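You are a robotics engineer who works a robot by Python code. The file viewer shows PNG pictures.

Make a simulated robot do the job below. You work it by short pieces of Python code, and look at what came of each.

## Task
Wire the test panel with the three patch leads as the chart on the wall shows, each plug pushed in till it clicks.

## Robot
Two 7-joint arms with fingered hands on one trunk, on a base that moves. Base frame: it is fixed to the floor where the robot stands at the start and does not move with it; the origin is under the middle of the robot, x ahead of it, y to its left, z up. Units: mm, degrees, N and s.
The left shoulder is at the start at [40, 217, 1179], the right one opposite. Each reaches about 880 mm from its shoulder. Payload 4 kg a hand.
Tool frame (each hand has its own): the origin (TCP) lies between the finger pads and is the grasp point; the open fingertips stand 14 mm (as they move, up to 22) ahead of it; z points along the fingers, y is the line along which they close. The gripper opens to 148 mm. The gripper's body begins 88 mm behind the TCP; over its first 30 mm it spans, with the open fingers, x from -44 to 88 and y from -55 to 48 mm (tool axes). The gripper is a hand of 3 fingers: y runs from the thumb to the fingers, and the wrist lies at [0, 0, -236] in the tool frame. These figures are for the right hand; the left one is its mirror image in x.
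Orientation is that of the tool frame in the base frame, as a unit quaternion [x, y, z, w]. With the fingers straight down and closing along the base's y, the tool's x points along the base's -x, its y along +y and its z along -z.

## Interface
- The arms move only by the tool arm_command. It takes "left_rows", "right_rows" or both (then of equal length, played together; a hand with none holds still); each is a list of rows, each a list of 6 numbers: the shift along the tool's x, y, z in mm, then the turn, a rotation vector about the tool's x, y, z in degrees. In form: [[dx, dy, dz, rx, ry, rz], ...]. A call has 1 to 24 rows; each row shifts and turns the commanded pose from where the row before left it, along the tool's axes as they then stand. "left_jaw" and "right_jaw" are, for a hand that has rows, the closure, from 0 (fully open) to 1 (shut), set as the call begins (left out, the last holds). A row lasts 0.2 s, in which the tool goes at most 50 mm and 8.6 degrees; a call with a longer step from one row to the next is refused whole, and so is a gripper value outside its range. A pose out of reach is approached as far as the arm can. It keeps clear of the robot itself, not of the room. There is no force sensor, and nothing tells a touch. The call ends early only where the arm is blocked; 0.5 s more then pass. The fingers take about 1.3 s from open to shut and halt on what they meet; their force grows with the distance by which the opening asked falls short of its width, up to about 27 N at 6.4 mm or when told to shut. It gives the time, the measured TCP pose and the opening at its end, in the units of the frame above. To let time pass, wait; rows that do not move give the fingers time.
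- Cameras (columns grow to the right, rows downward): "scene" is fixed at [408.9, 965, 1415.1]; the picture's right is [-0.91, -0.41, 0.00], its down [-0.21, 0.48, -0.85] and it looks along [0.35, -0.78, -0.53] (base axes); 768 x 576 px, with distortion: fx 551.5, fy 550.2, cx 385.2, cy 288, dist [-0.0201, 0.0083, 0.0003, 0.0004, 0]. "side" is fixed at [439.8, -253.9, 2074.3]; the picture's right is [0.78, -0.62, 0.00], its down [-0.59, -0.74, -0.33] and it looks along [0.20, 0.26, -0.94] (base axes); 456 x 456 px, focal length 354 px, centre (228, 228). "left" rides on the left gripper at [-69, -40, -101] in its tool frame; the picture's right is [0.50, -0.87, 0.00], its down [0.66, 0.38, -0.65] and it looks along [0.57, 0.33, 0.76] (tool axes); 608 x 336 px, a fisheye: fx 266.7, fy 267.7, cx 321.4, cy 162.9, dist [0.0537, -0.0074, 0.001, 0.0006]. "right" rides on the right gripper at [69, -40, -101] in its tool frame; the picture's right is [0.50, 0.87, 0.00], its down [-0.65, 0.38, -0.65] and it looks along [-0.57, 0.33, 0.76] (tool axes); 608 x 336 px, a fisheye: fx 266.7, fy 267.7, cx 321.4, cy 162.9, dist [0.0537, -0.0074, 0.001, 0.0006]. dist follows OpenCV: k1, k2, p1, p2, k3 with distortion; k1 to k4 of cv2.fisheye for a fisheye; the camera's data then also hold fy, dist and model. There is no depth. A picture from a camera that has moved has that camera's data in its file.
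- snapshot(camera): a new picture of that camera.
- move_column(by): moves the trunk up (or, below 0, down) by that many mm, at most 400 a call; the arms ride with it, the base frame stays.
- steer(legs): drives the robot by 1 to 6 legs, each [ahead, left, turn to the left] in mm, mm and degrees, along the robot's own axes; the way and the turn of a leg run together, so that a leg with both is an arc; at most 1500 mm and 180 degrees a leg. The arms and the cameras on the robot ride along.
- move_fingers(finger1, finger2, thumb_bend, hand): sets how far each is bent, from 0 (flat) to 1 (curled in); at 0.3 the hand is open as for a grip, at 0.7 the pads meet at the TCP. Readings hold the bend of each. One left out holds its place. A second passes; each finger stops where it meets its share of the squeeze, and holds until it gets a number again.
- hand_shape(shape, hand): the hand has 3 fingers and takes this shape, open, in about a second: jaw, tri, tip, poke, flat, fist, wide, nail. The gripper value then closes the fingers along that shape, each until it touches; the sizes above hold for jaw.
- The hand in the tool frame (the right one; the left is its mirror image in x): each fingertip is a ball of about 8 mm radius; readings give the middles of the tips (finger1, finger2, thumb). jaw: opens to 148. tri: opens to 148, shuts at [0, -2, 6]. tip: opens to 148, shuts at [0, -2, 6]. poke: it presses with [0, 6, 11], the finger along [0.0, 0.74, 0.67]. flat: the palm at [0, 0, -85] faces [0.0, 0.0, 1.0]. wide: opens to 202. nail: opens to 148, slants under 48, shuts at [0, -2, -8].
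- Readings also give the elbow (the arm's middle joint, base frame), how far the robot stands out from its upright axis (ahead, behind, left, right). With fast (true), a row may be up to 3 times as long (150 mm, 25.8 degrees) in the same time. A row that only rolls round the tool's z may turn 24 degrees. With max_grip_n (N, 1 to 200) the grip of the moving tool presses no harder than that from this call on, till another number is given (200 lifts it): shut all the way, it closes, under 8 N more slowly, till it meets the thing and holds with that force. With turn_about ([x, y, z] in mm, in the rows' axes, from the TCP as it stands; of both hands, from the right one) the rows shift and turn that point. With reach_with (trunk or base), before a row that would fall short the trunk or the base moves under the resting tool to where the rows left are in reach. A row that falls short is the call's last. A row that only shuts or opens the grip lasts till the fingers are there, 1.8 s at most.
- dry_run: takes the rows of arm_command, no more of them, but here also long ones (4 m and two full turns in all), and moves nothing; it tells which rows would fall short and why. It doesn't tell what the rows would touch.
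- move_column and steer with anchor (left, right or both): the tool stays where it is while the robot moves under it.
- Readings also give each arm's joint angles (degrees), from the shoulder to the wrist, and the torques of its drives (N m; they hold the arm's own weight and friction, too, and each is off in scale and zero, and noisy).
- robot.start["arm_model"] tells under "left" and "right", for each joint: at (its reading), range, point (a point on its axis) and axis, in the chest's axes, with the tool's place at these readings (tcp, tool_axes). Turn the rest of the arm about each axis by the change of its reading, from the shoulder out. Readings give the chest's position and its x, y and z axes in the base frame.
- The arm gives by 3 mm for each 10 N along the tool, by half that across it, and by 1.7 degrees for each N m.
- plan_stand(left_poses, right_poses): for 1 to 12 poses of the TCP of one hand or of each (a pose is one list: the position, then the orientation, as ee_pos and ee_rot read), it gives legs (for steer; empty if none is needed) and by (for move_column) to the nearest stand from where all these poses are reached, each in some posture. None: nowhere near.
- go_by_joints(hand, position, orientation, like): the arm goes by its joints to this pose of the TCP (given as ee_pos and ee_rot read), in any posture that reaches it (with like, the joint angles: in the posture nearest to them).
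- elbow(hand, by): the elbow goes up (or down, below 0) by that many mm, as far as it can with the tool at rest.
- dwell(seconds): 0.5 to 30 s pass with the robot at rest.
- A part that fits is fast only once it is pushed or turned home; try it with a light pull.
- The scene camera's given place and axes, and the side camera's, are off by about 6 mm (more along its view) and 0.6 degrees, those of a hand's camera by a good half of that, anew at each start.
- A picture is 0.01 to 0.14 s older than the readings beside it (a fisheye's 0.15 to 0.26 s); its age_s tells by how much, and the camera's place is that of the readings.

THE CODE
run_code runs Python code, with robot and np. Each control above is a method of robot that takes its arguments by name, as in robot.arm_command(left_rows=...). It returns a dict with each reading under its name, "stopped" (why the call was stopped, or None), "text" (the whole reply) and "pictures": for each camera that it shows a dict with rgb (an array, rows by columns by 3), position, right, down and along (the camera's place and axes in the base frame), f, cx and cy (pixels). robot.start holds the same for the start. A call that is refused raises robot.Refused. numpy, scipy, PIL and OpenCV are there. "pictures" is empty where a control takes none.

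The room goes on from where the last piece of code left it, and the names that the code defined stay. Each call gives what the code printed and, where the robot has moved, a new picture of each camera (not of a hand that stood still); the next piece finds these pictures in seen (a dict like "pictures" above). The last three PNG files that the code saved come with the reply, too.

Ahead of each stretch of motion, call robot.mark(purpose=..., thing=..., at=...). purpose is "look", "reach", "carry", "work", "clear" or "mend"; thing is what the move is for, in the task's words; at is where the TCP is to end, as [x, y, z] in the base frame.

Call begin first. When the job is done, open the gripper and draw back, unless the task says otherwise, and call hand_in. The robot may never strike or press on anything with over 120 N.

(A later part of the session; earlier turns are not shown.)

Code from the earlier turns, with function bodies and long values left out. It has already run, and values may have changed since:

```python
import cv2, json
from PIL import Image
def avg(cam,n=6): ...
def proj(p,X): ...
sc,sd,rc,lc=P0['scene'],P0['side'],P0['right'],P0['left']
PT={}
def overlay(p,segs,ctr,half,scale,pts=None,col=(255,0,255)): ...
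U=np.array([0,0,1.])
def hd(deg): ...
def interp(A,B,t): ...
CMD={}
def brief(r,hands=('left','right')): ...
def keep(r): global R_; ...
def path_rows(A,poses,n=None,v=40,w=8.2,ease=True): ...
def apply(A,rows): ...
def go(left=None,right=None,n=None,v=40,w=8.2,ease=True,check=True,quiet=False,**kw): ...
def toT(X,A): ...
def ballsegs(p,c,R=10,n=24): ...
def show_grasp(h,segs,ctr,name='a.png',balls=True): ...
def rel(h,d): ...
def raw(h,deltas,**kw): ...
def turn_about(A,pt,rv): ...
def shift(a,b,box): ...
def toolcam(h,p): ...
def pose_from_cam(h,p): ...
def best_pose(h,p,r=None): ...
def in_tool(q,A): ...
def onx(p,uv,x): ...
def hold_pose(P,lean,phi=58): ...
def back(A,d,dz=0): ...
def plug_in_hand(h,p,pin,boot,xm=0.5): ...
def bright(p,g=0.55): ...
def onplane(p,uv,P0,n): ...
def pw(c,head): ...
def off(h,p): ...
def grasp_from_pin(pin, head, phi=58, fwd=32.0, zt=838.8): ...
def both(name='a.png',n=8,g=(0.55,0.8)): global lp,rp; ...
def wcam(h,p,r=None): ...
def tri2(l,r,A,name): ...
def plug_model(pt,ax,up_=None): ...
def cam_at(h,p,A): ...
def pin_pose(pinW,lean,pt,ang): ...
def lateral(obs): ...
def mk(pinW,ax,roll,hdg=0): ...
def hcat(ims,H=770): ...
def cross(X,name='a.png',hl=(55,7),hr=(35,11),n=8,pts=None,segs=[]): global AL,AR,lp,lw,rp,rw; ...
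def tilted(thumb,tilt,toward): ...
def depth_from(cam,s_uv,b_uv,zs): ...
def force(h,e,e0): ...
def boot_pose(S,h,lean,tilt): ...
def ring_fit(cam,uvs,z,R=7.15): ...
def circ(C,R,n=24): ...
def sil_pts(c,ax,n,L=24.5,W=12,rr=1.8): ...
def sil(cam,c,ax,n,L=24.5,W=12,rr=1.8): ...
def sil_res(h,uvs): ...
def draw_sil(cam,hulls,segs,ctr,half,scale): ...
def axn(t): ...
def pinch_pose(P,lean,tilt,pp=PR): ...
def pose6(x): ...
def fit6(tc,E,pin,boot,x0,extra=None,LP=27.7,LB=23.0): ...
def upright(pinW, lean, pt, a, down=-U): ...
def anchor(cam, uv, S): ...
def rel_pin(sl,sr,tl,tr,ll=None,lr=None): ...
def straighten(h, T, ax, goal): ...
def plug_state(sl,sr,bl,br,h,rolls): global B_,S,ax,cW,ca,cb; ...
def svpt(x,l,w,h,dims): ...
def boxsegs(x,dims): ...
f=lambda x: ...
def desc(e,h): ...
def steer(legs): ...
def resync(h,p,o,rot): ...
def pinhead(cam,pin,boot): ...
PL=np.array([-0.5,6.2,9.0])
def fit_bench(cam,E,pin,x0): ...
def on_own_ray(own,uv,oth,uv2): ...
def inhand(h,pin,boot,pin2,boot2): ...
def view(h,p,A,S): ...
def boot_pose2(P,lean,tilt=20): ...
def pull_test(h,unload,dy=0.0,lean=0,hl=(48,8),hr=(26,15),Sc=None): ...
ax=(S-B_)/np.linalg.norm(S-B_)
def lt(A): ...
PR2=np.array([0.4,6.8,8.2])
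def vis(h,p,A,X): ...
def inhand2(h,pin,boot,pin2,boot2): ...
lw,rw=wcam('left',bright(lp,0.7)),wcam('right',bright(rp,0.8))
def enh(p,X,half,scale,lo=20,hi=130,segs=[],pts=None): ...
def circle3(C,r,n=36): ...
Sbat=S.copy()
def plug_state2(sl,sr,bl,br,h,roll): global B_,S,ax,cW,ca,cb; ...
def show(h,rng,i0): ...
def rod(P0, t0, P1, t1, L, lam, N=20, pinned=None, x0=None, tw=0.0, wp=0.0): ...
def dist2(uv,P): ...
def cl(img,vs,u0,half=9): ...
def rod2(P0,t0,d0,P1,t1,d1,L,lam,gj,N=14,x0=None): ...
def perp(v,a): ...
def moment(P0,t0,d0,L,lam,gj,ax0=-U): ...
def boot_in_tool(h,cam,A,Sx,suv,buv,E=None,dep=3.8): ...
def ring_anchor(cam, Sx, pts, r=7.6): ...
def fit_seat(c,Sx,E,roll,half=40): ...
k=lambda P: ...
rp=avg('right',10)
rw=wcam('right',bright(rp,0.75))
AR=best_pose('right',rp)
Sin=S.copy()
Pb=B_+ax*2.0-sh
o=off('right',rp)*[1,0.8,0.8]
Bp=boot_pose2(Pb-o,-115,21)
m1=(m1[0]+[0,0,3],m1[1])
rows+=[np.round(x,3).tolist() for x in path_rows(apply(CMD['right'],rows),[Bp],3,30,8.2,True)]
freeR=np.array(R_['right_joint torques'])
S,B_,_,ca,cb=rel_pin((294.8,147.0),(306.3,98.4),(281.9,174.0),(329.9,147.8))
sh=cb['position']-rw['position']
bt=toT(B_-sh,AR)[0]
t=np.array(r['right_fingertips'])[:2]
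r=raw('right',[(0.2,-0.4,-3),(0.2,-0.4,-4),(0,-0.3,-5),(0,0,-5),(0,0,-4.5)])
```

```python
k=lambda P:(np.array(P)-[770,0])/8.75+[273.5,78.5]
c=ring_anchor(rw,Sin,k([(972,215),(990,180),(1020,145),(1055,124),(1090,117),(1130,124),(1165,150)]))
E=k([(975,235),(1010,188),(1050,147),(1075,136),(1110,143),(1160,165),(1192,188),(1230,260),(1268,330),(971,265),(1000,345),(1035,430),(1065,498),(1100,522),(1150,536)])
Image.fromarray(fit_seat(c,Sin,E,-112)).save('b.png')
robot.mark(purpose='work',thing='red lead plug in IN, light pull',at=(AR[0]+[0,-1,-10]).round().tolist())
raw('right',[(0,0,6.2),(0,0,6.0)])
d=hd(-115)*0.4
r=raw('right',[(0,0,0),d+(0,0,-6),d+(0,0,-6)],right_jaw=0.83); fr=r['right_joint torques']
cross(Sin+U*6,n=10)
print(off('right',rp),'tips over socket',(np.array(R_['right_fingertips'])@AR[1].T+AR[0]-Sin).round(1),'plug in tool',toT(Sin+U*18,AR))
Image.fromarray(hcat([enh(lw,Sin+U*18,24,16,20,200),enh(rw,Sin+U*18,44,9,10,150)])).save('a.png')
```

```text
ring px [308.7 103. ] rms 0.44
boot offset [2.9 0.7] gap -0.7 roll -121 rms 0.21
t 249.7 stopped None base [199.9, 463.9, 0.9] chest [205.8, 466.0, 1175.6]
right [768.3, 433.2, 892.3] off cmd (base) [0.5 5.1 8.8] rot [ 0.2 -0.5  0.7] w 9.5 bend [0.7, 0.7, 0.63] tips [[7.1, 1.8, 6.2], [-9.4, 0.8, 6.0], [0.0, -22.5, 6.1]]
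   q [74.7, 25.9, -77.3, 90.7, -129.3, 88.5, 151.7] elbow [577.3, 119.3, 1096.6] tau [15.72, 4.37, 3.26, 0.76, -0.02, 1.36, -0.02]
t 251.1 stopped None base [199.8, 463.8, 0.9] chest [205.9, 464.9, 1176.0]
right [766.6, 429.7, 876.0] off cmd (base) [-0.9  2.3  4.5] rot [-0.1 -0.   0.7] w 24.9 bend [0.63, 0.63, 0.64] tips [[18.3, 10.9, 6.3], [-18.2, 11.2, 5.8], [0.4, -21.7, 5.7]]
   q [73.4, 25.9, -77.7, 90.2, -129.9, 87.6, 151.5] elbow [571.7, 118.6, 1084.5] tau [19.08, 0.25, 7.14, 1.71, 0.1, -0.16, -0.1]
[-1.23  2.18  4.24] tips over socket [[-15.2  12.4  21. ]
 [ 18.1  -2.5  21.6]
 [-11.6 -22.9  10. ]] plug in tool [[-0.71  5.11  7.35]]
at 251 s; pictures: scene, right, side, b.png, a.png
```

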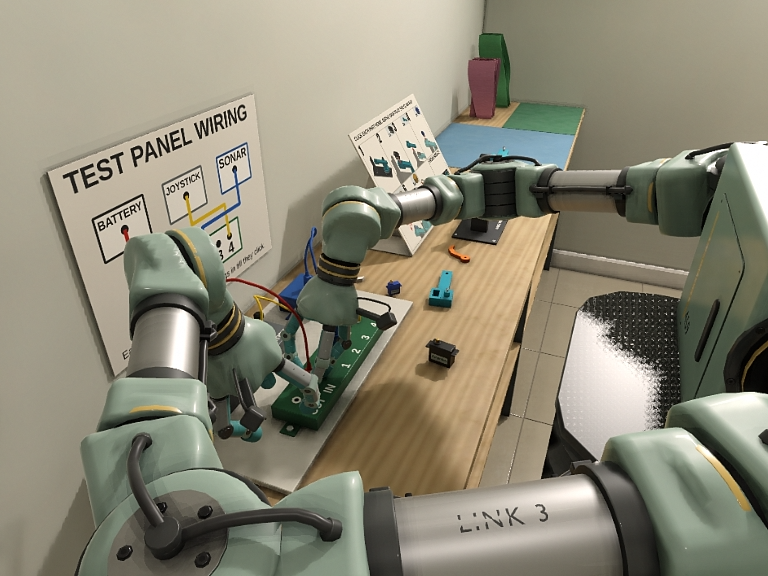

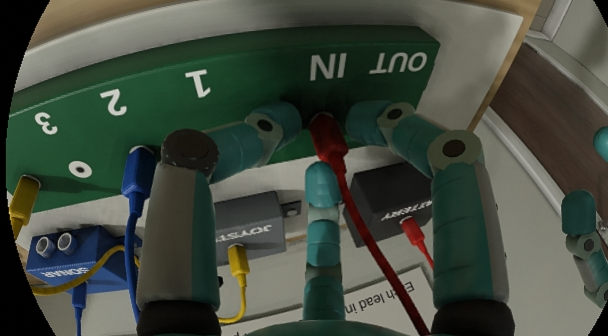

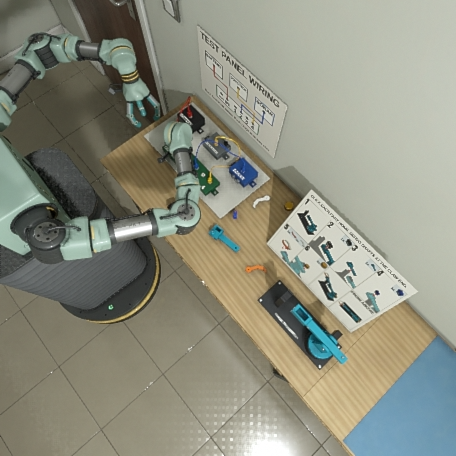

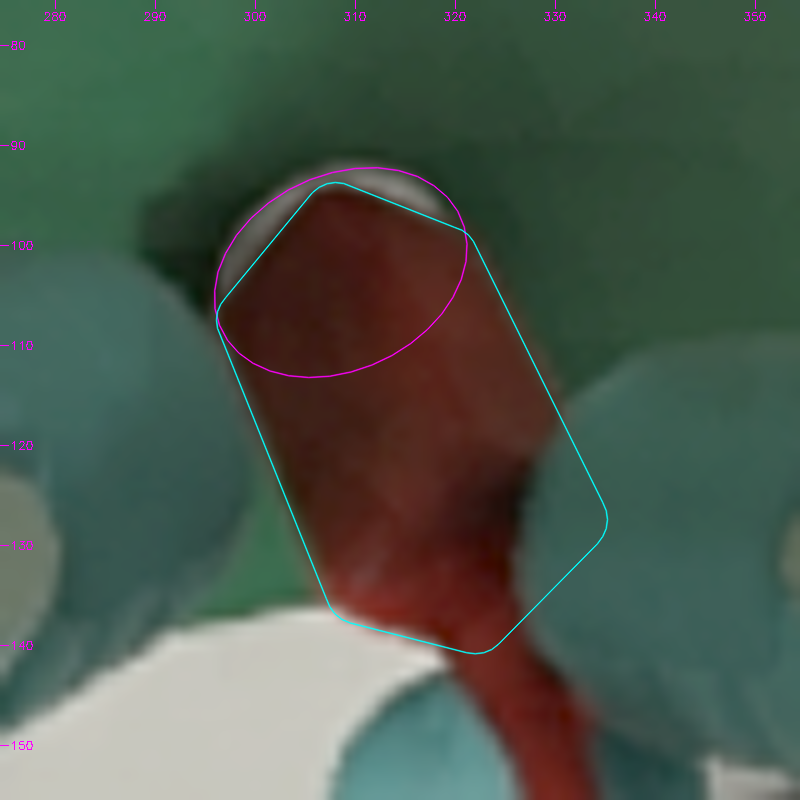

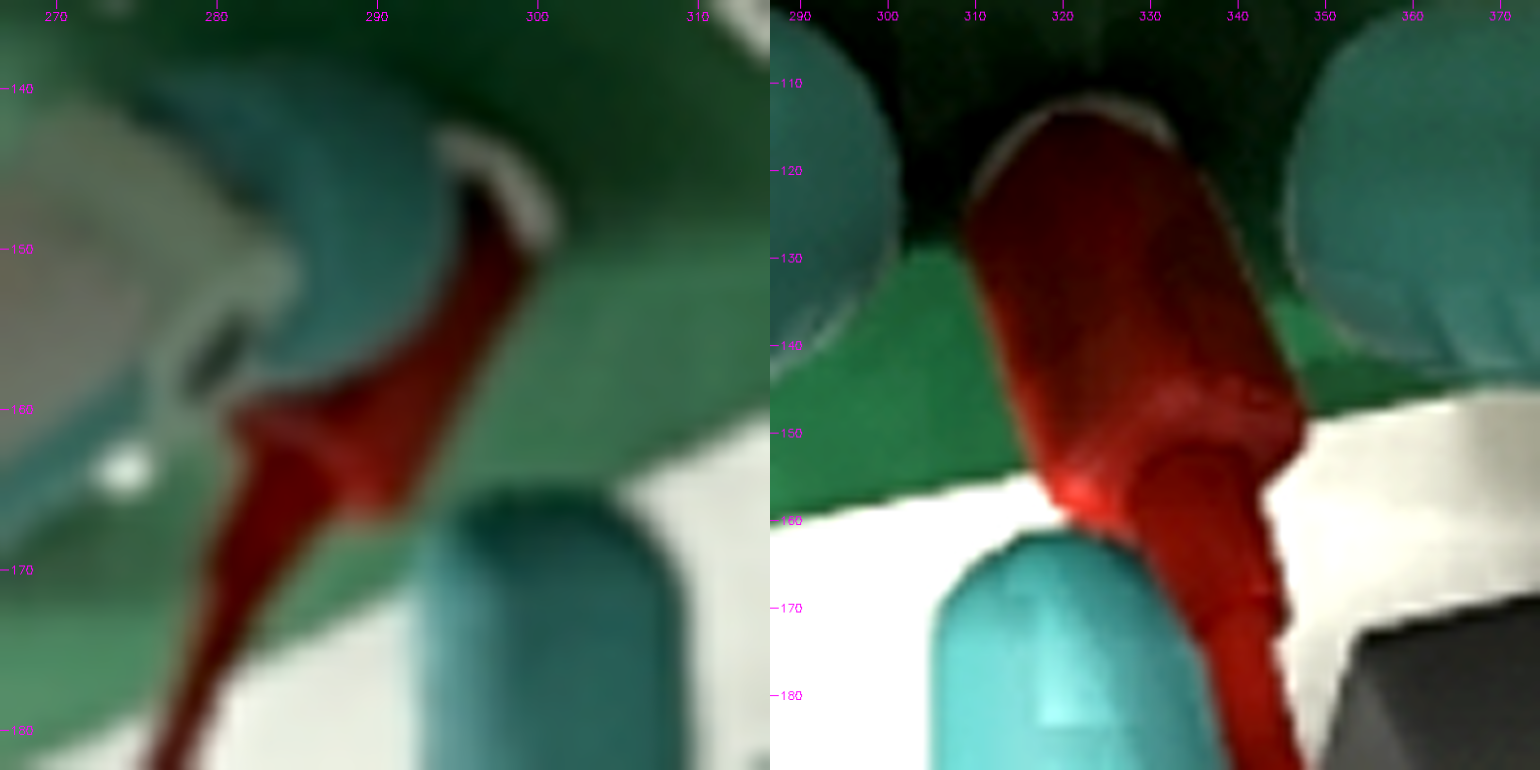

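```python
r=keep(robot.move_fingers(finger1=0.70,finger2=0.70,hand='right')); brief(r,['right']); print('F',force('right',r,fr))
cross(Sin+U*6,n=8); lw0,rw0=lw,rw; A0=AR
r=raw('right',[(0,0,3.5),(0,0,3.5)]); print('F',force('right',r,fr))
cross(Sin+U*6,n=8); print(AR[0]-A0[0],off('right',rp))
Image.fromarray(hcat([enh(lw0,Sin+U*18,24,16,15,200),enh(lw,Sin+U*18,24,16,15,200)])).save('a.png')
Image.fromarray(hcat([enh(rw0,Sin+U*18,44,9,5,130),enh(rw,Sin+U*18,44,9,5,130)])).save('b.png')
```

```text
t 252.2 stopped None base [199.8, 463.9, 0.9] chest [205.4, 465.4, 1176.0]
right [767.3, 431.1, 877.8] off cmd (base) [-0.2  3.7  6.3] rot [-0.1 -0.3  0.6] w 13.8 bend [0.66, 0.66, 0.64] tips [[12.6, 5.5, 9.3], [-12.1, 5.6, 9.1], [0.4, -21.7, 5.7]]
   q [73.5, 25.9, -77.6, 90.3, -129.9, 87.6, 151.5] elbow [571.9, 122.5, 1086.3] tau [17.14, 1.35, 5.67, 1.61, 0.02, 0.32, -0.05]
F [0.76 1.54 3.  ]
t 252.9 stopped None base [199.8, 463.9, 0.9] chest [207.0, 464.4, 1175.3]
right [765.3, 429.7, 881.0] off cmd (base) [-2.2  2.3  2.4] rot [-0.1  0.1  0.6] w 13.3 bend [0.66, 0.66, 0.64] tips [[11.9, 4.3, 10.0], [-12.2, 4.1, 9.0], [0.4, -21.7, 5.7]]
   q [73.9, 25.9, -77.7, 90.5, -129.8, 88.2, 151.7] elbow [576.1, 120.8, 1087.0] tau [21.58, 1.28, 8.23, 2.54, 0.05, -0.06, -0.04]
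F [ 1.37  2.29 -5.08]
[-1.11 -0.42  1.92] [-1.38  2.73  1.31]
at 253 s; pictures: scene, right, side, a.png, b.png
```

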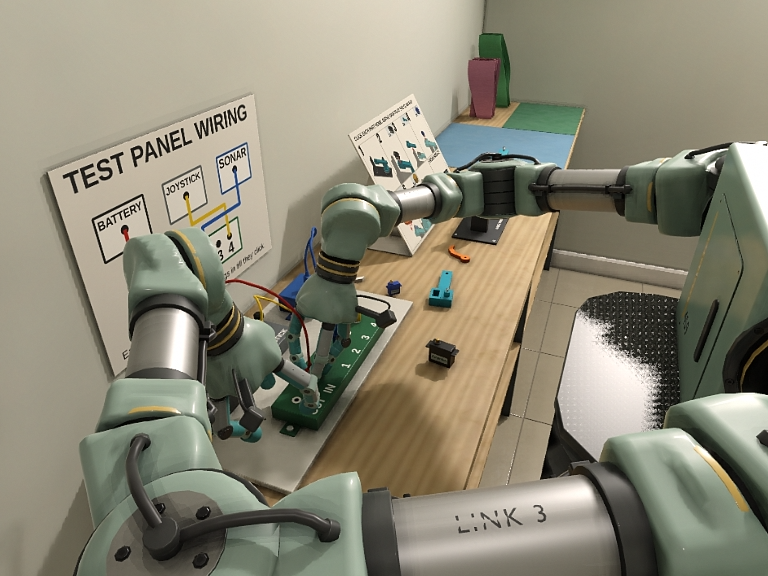

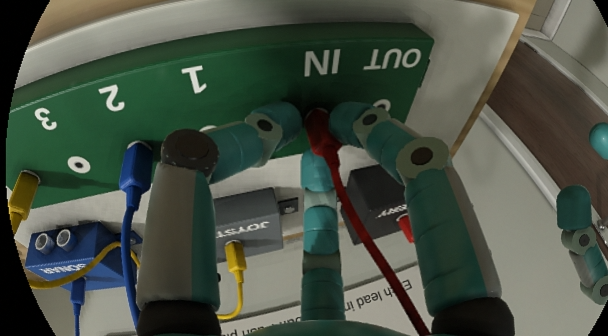

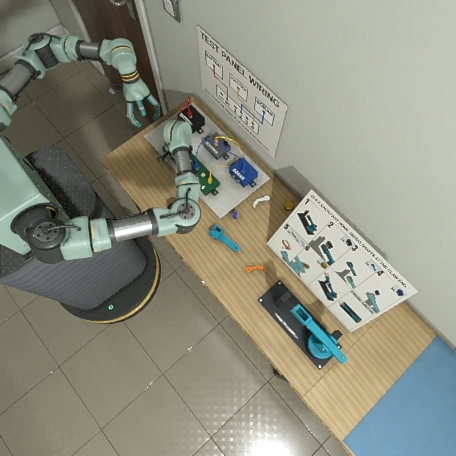

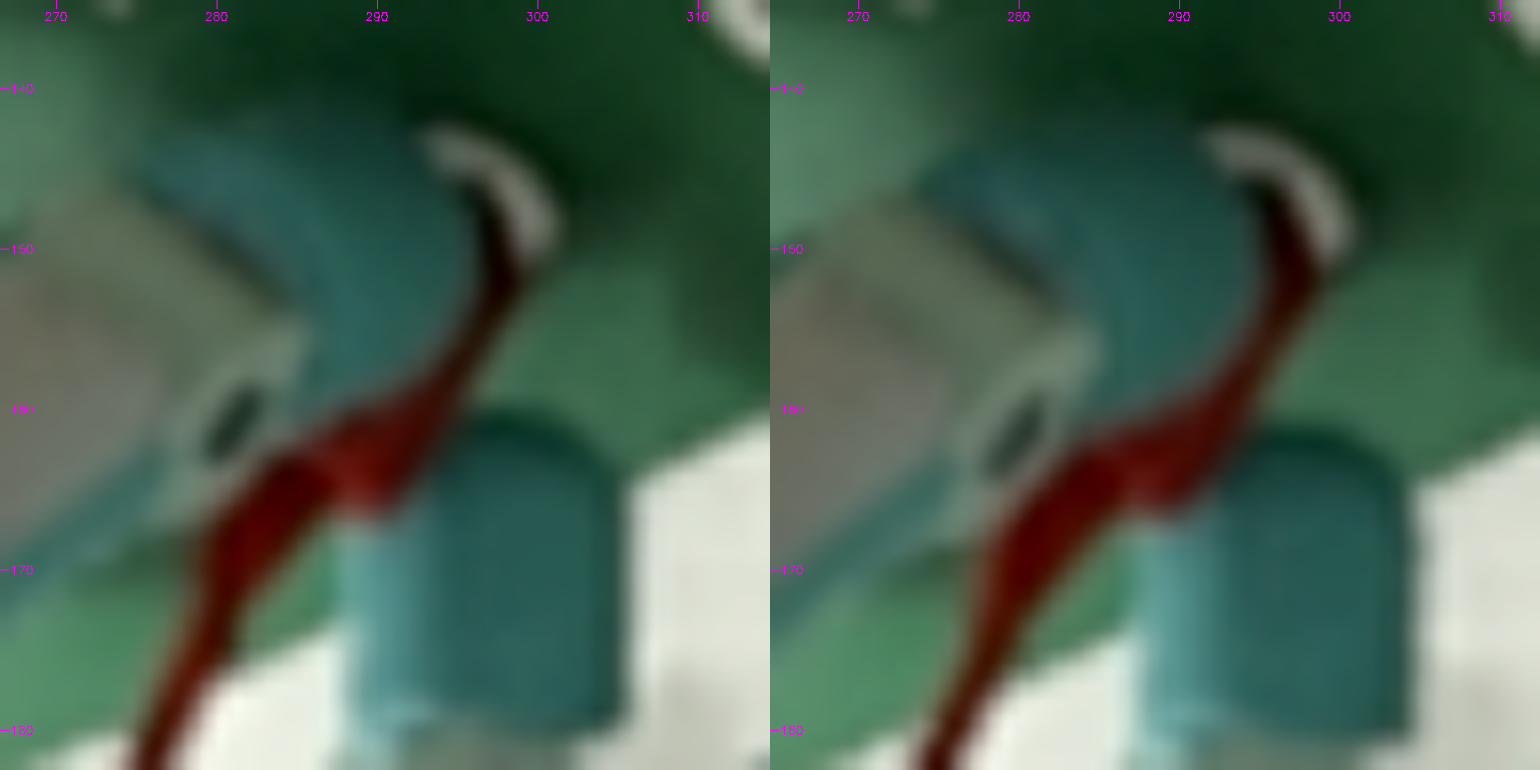

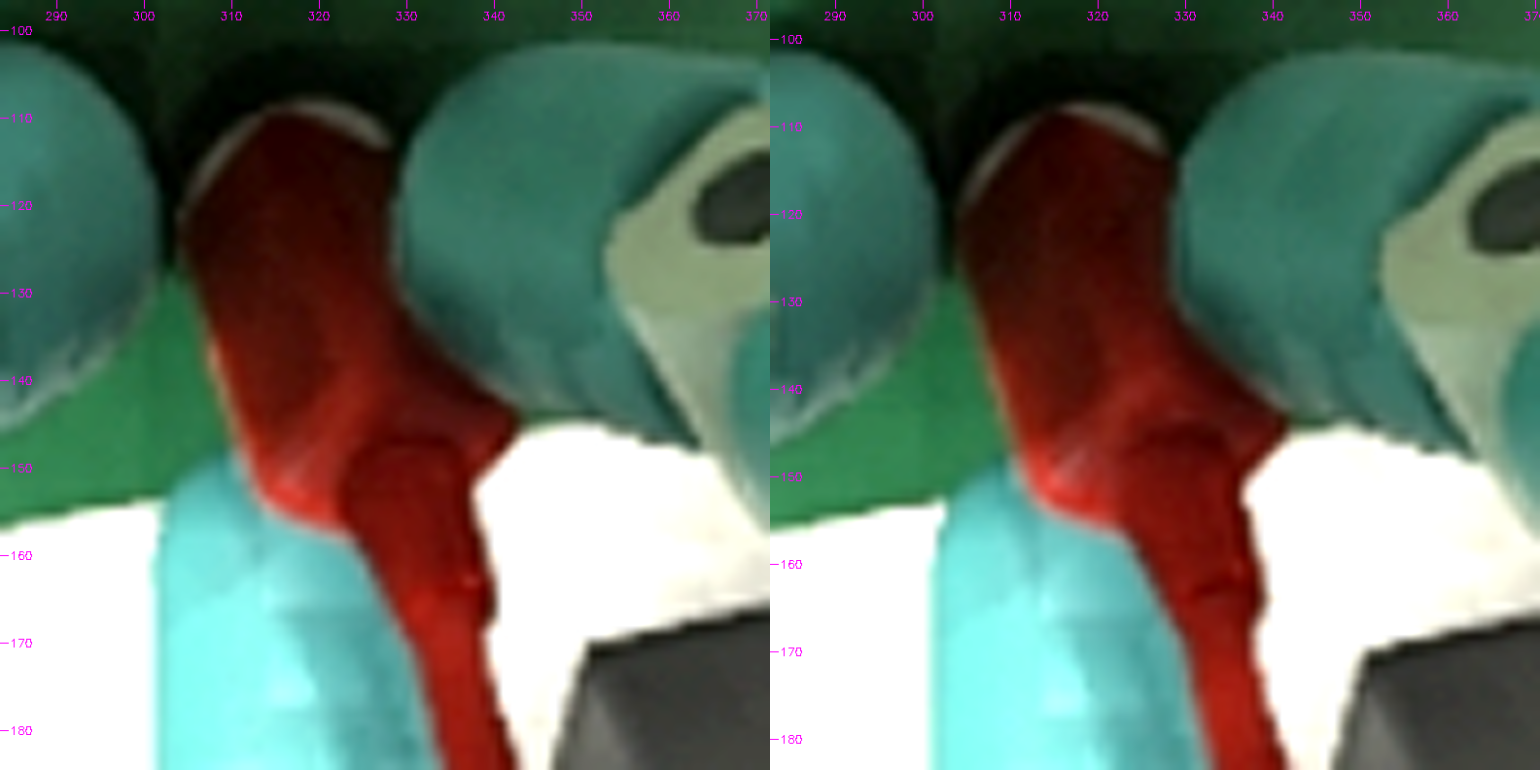

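```python
A=CMD['right']; d=hd(-118)
RF=pinch_pose([605,345,1005],-102,22,PR2); LF=pinch_pose([610,610,1005],98,24,PL)
robot.mark(purpose='clear',thing='red lead plug in IN',at=RF[0].round().tolist())
rows=[[0]*6]+[np.r_[A[1].T@v,0,0,0].round(3).tolist() for v in(d*6+U*7,d*13+U*12)]
Rw=[(A[0]+d*40+U*42+[-8,0,0],A[1]),pinch_pose([700,378,955],-112,21,PR2)]
rr=rows+[np.round(x,3).tolist() for x in path_rows(apply(A,rows),Rw,4,30,8.2,False)]
t=robot.dry_run(right_rows=rr)['text']; print(len(rr),t[:40]); assert t.startswith('every row')
r=keep(robot.arm_command(right_rows=rr,right_jaw=0.6)); CMD['right']=apply(CMD['right'],rr); brief(r,['right'])
assert r['stopped'] is None
r=go(left=LF,right=RF,n=6,v=35,left_jaw=0.0,right_jaw=0.0)
lp=avg('left',10); rp=avg('right',10); lw,rw=wcam('left',bright(lp,0.7)),wcam('right',bright(rp,0.8))
Image.fromarray(np.vstack([cv2.resize(lw['rgb'],None,fx=2.2,fy=2.2,interpolation=cv2.INTER_CUBIC),cv2.resize(rw['rgb'],None,fx=2.2,fy=2.2,interpolation=cv2.INTER_CUBIC)])).save('a.png')
```

```text
7 every row is in reach
right fingertips a
t 256.1 stopped None base [199.8, 463.9, 0.9] chest [205.0, 463.6, 1174.9]
right [697.6, 368.6, 963.3] off cmd (base) [ 0.7 -0.6  3.1] rot [ 0.  -0.5  0.7] w 59.7 bend [0.54, 0.54, 0.54] tips [[31.9, 18.3, 6.4], [-33.2, 19.3, 5.4], [0.2, -37.7, 5.6]]
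   q [79.8, 39.3, -73.9, 111.4, -124.9, 96.6, 153.3] elbow [542.6, 40.5, 1129.2] tau [17.34, 0.46, 7.01, 0.65, 0.19, -0.14, -0.09]
rows 6
t 257.9 stopped None base [199.8, 463.9, 0.9] chest [204.6, 463.4, 1174.6]
left [607.7, 618.4, 1012.9] off cmd (base) [-1.5 -0.9  2.2] rot [-0.  -0.4 -0.1] w 147.3 bend [0.3, 0.3, 0.3] tips [[-71.1, 41.1, 5.8], [71.6, 41.2, 6.1], [0.1, -82.0, 5.5]]
   q [82.0, 52.7, -68.1, 125.5, -111.1, 98.1, 139.9] elbow [477.4, 959.1, 1153.7] tau [14.68, 0.72, 6.2, -0.53, 0.12, -0.05, -0.02]
right [603.2, 337.6, 1015.5] off cmd (base) [-0.2  1.9  5.4] rot [ 0.1 -0.4  0.6] w 147.8 bend [0.3, 0.3, 0.3] tips [[71.5, 41.2, 6.2], [-70.7, 41.0, 5.4], [-0.4, -81.7, 5.6]]
   q [83.7, 49.5, -69.0, 128.6, -114.8, 99.8, 150.7] elbow [505.3, -7.0, 1159.9] tau [15.35, 0.17, 6.58, -0.38, 0.24, -0.23, -0.1]
at 258 s; pictures: scene, right, left, side, a.png
```

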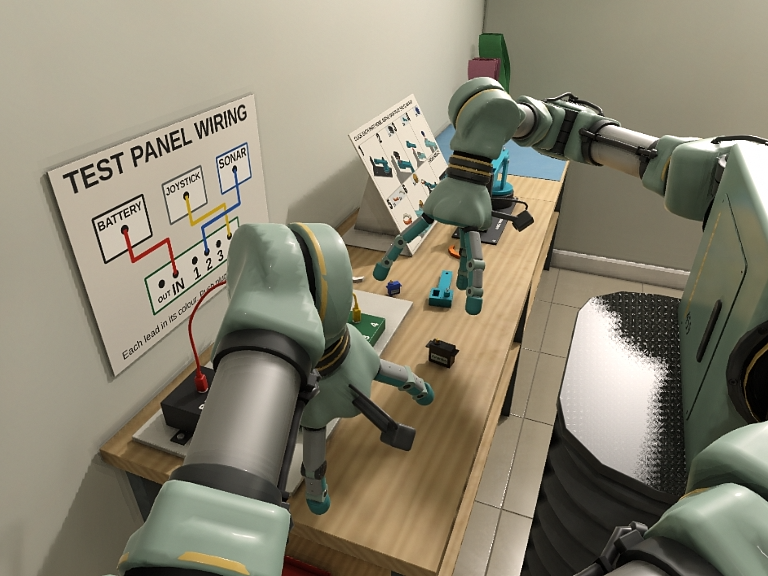

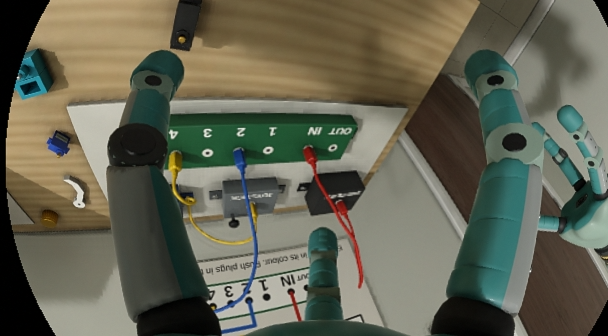

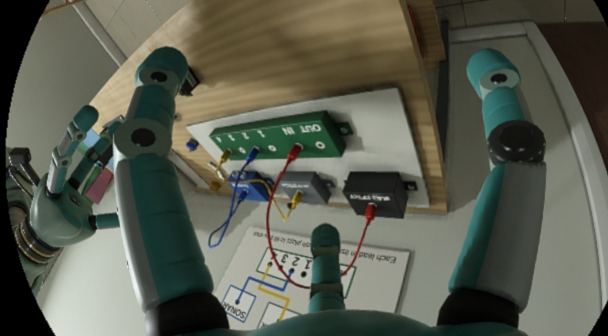

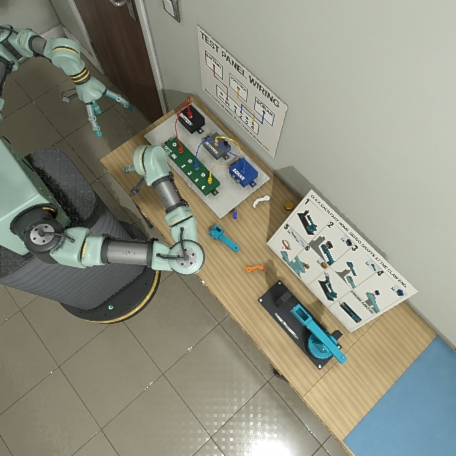

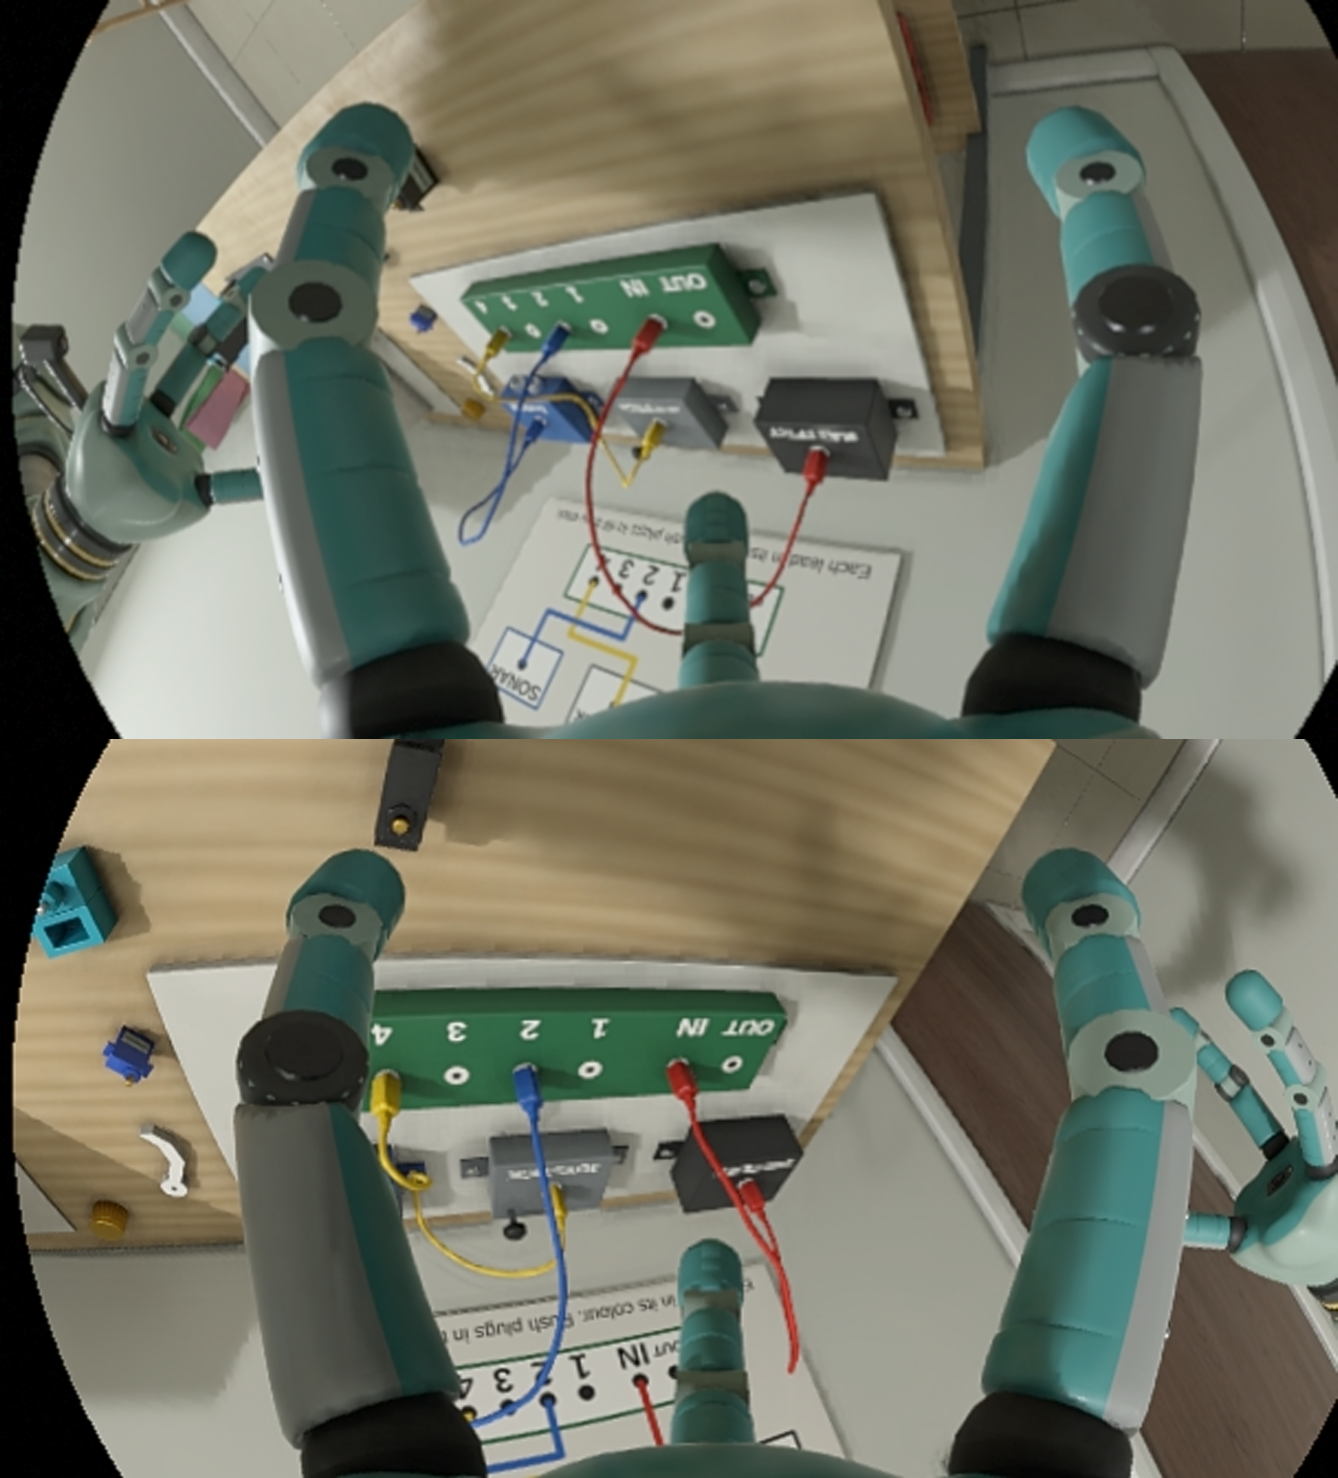

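```python
print(list(PT.keys()))
sdn=avg('side',8); sn=avg('scene',8)
ims=[]
for nm,P in PT.items():
    pass
def crop(p,X,half,sc):
    q=overlay(p,[],np.array(X,float)+U*14,half,sc); return cv2.resize(q,(400,400),interpolation=cv2.INTER_CUBIC)
names=[(rw,Sin),(rw,(773,339,852)),(rw,(775,258,852)),(lw,Sbat),(lw,(897,372,850)),(lw,(901,211,858))]
ims=[crop(p,X,22,9) for p,X in names]
Image.fromarray(np.vstack([np.hstack(ims[:3]),np.hstack(ims[3:])])).save('a.png')
s0=sd['rgb'] if isinstance(sd,dict) else sd
Image.fromarray(np.hstack([cv2.resize(s0[80:400,130:400],None,fx=3,fy=3,interpolation=cv2.INTER_CUBIC),cv2.resize(sdn['rgb'][80:400,130:400],None,fx=3,fy=3,interpolation=cv2.INTER_CUBIC)])).save('b.png')
c0=sc['rgb'] if isinstance(sc,dict) else sc
Image.fromarray(np.hstack([cv2.resize(c0[240:400,340:500],None,fx=4.5,fy=4.5,interpolation=cv2.INTER_CUBIC),cv2.resize(sn['rgb'][240:400,340:500],None,fx=4.5,fy=4.5,interpolation=cv2.INTER_CUBIC)])).save('c.png')
```

```text
['1', '2', '3', '4', 'bL', 'bR', 'bat', 'in', 'joy', 'orange', 'out', 'plateFR', 'rL', 'rR', 'screw', 'screw2', 'son', 'tealhole', 'yL', 'yR', 'cap1', 'cap2', 'ear', 'plateFL', 'stripFL', 'tabFL']
at 258 s; pictures: a.png, b.png, c.png
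```

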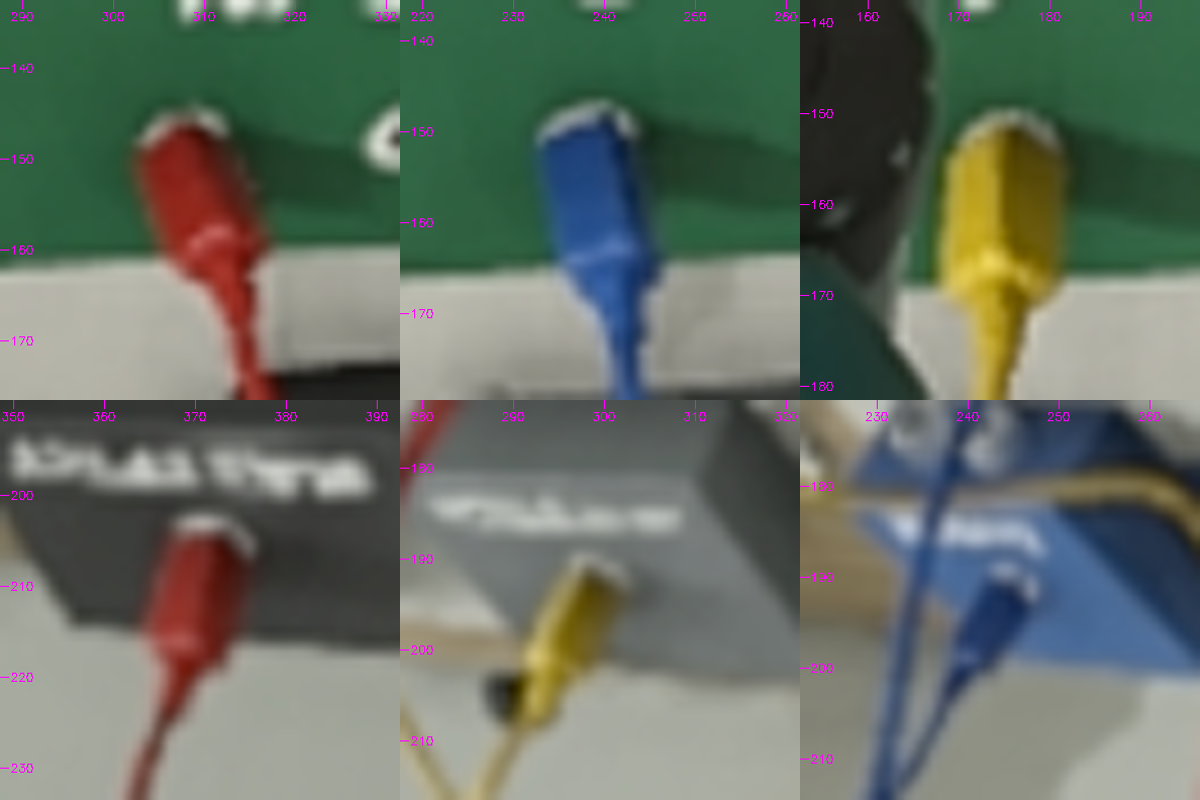

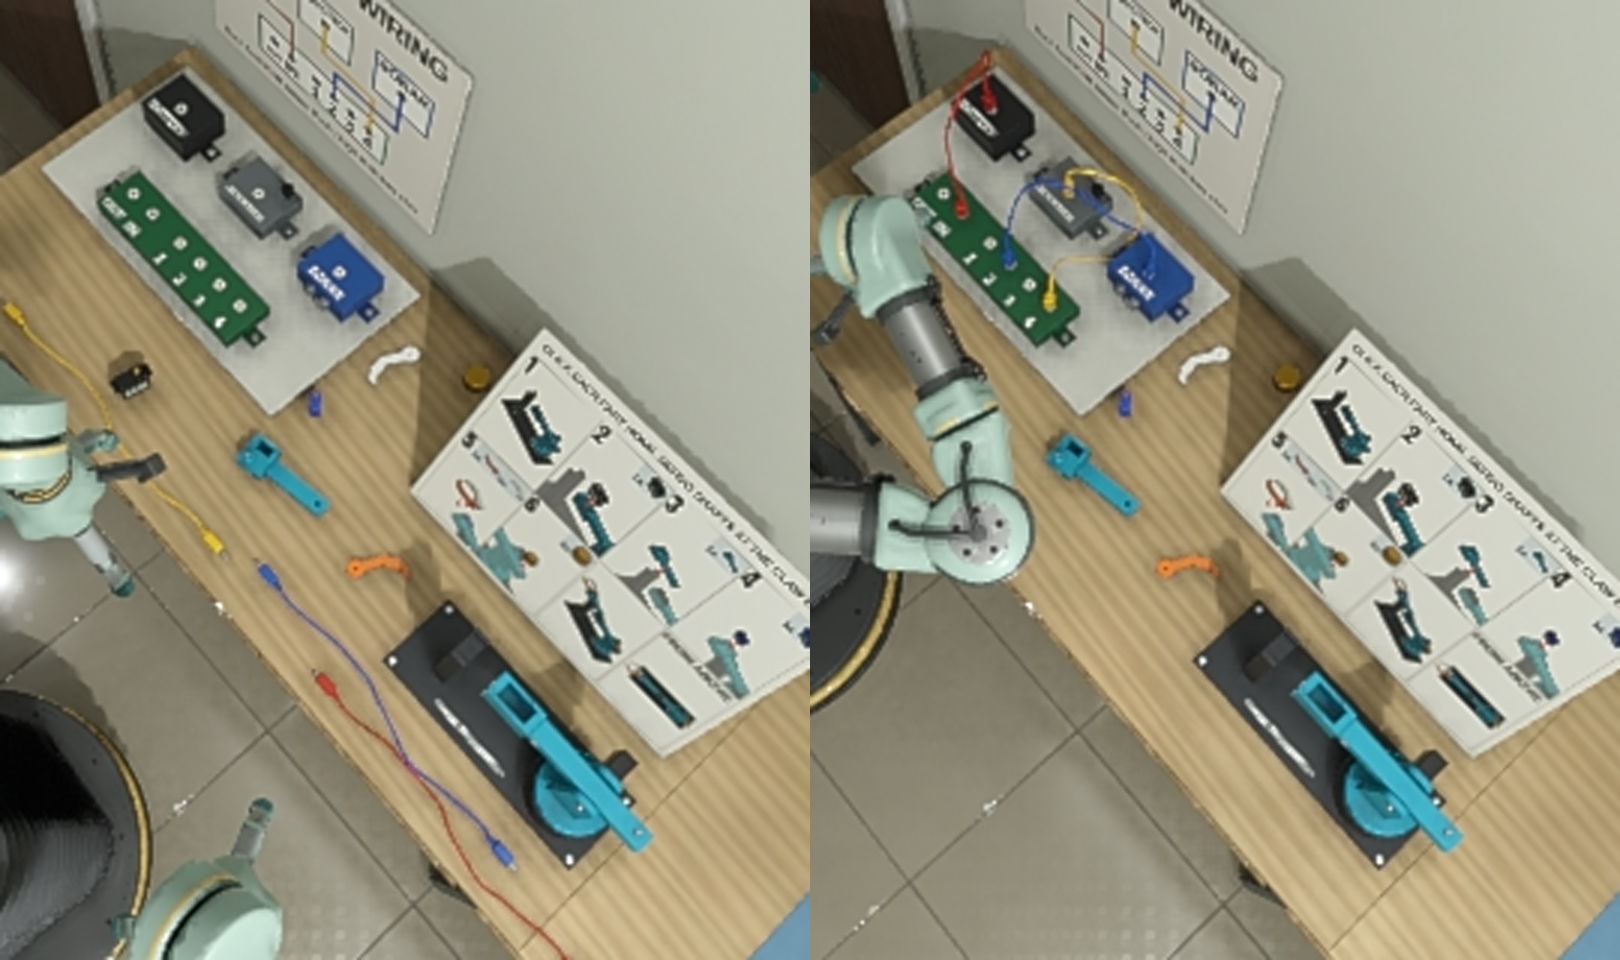

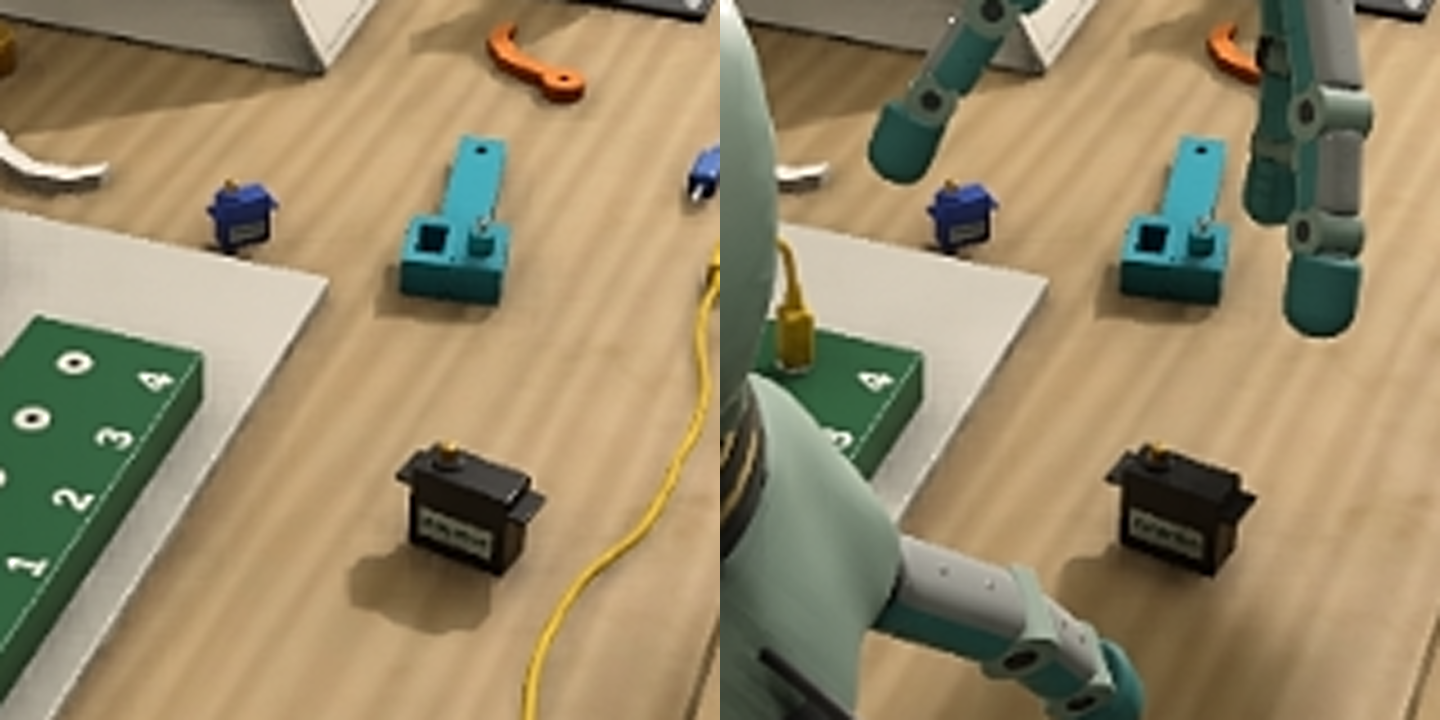

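Request:
hand_in()

```text
Handed in.
```

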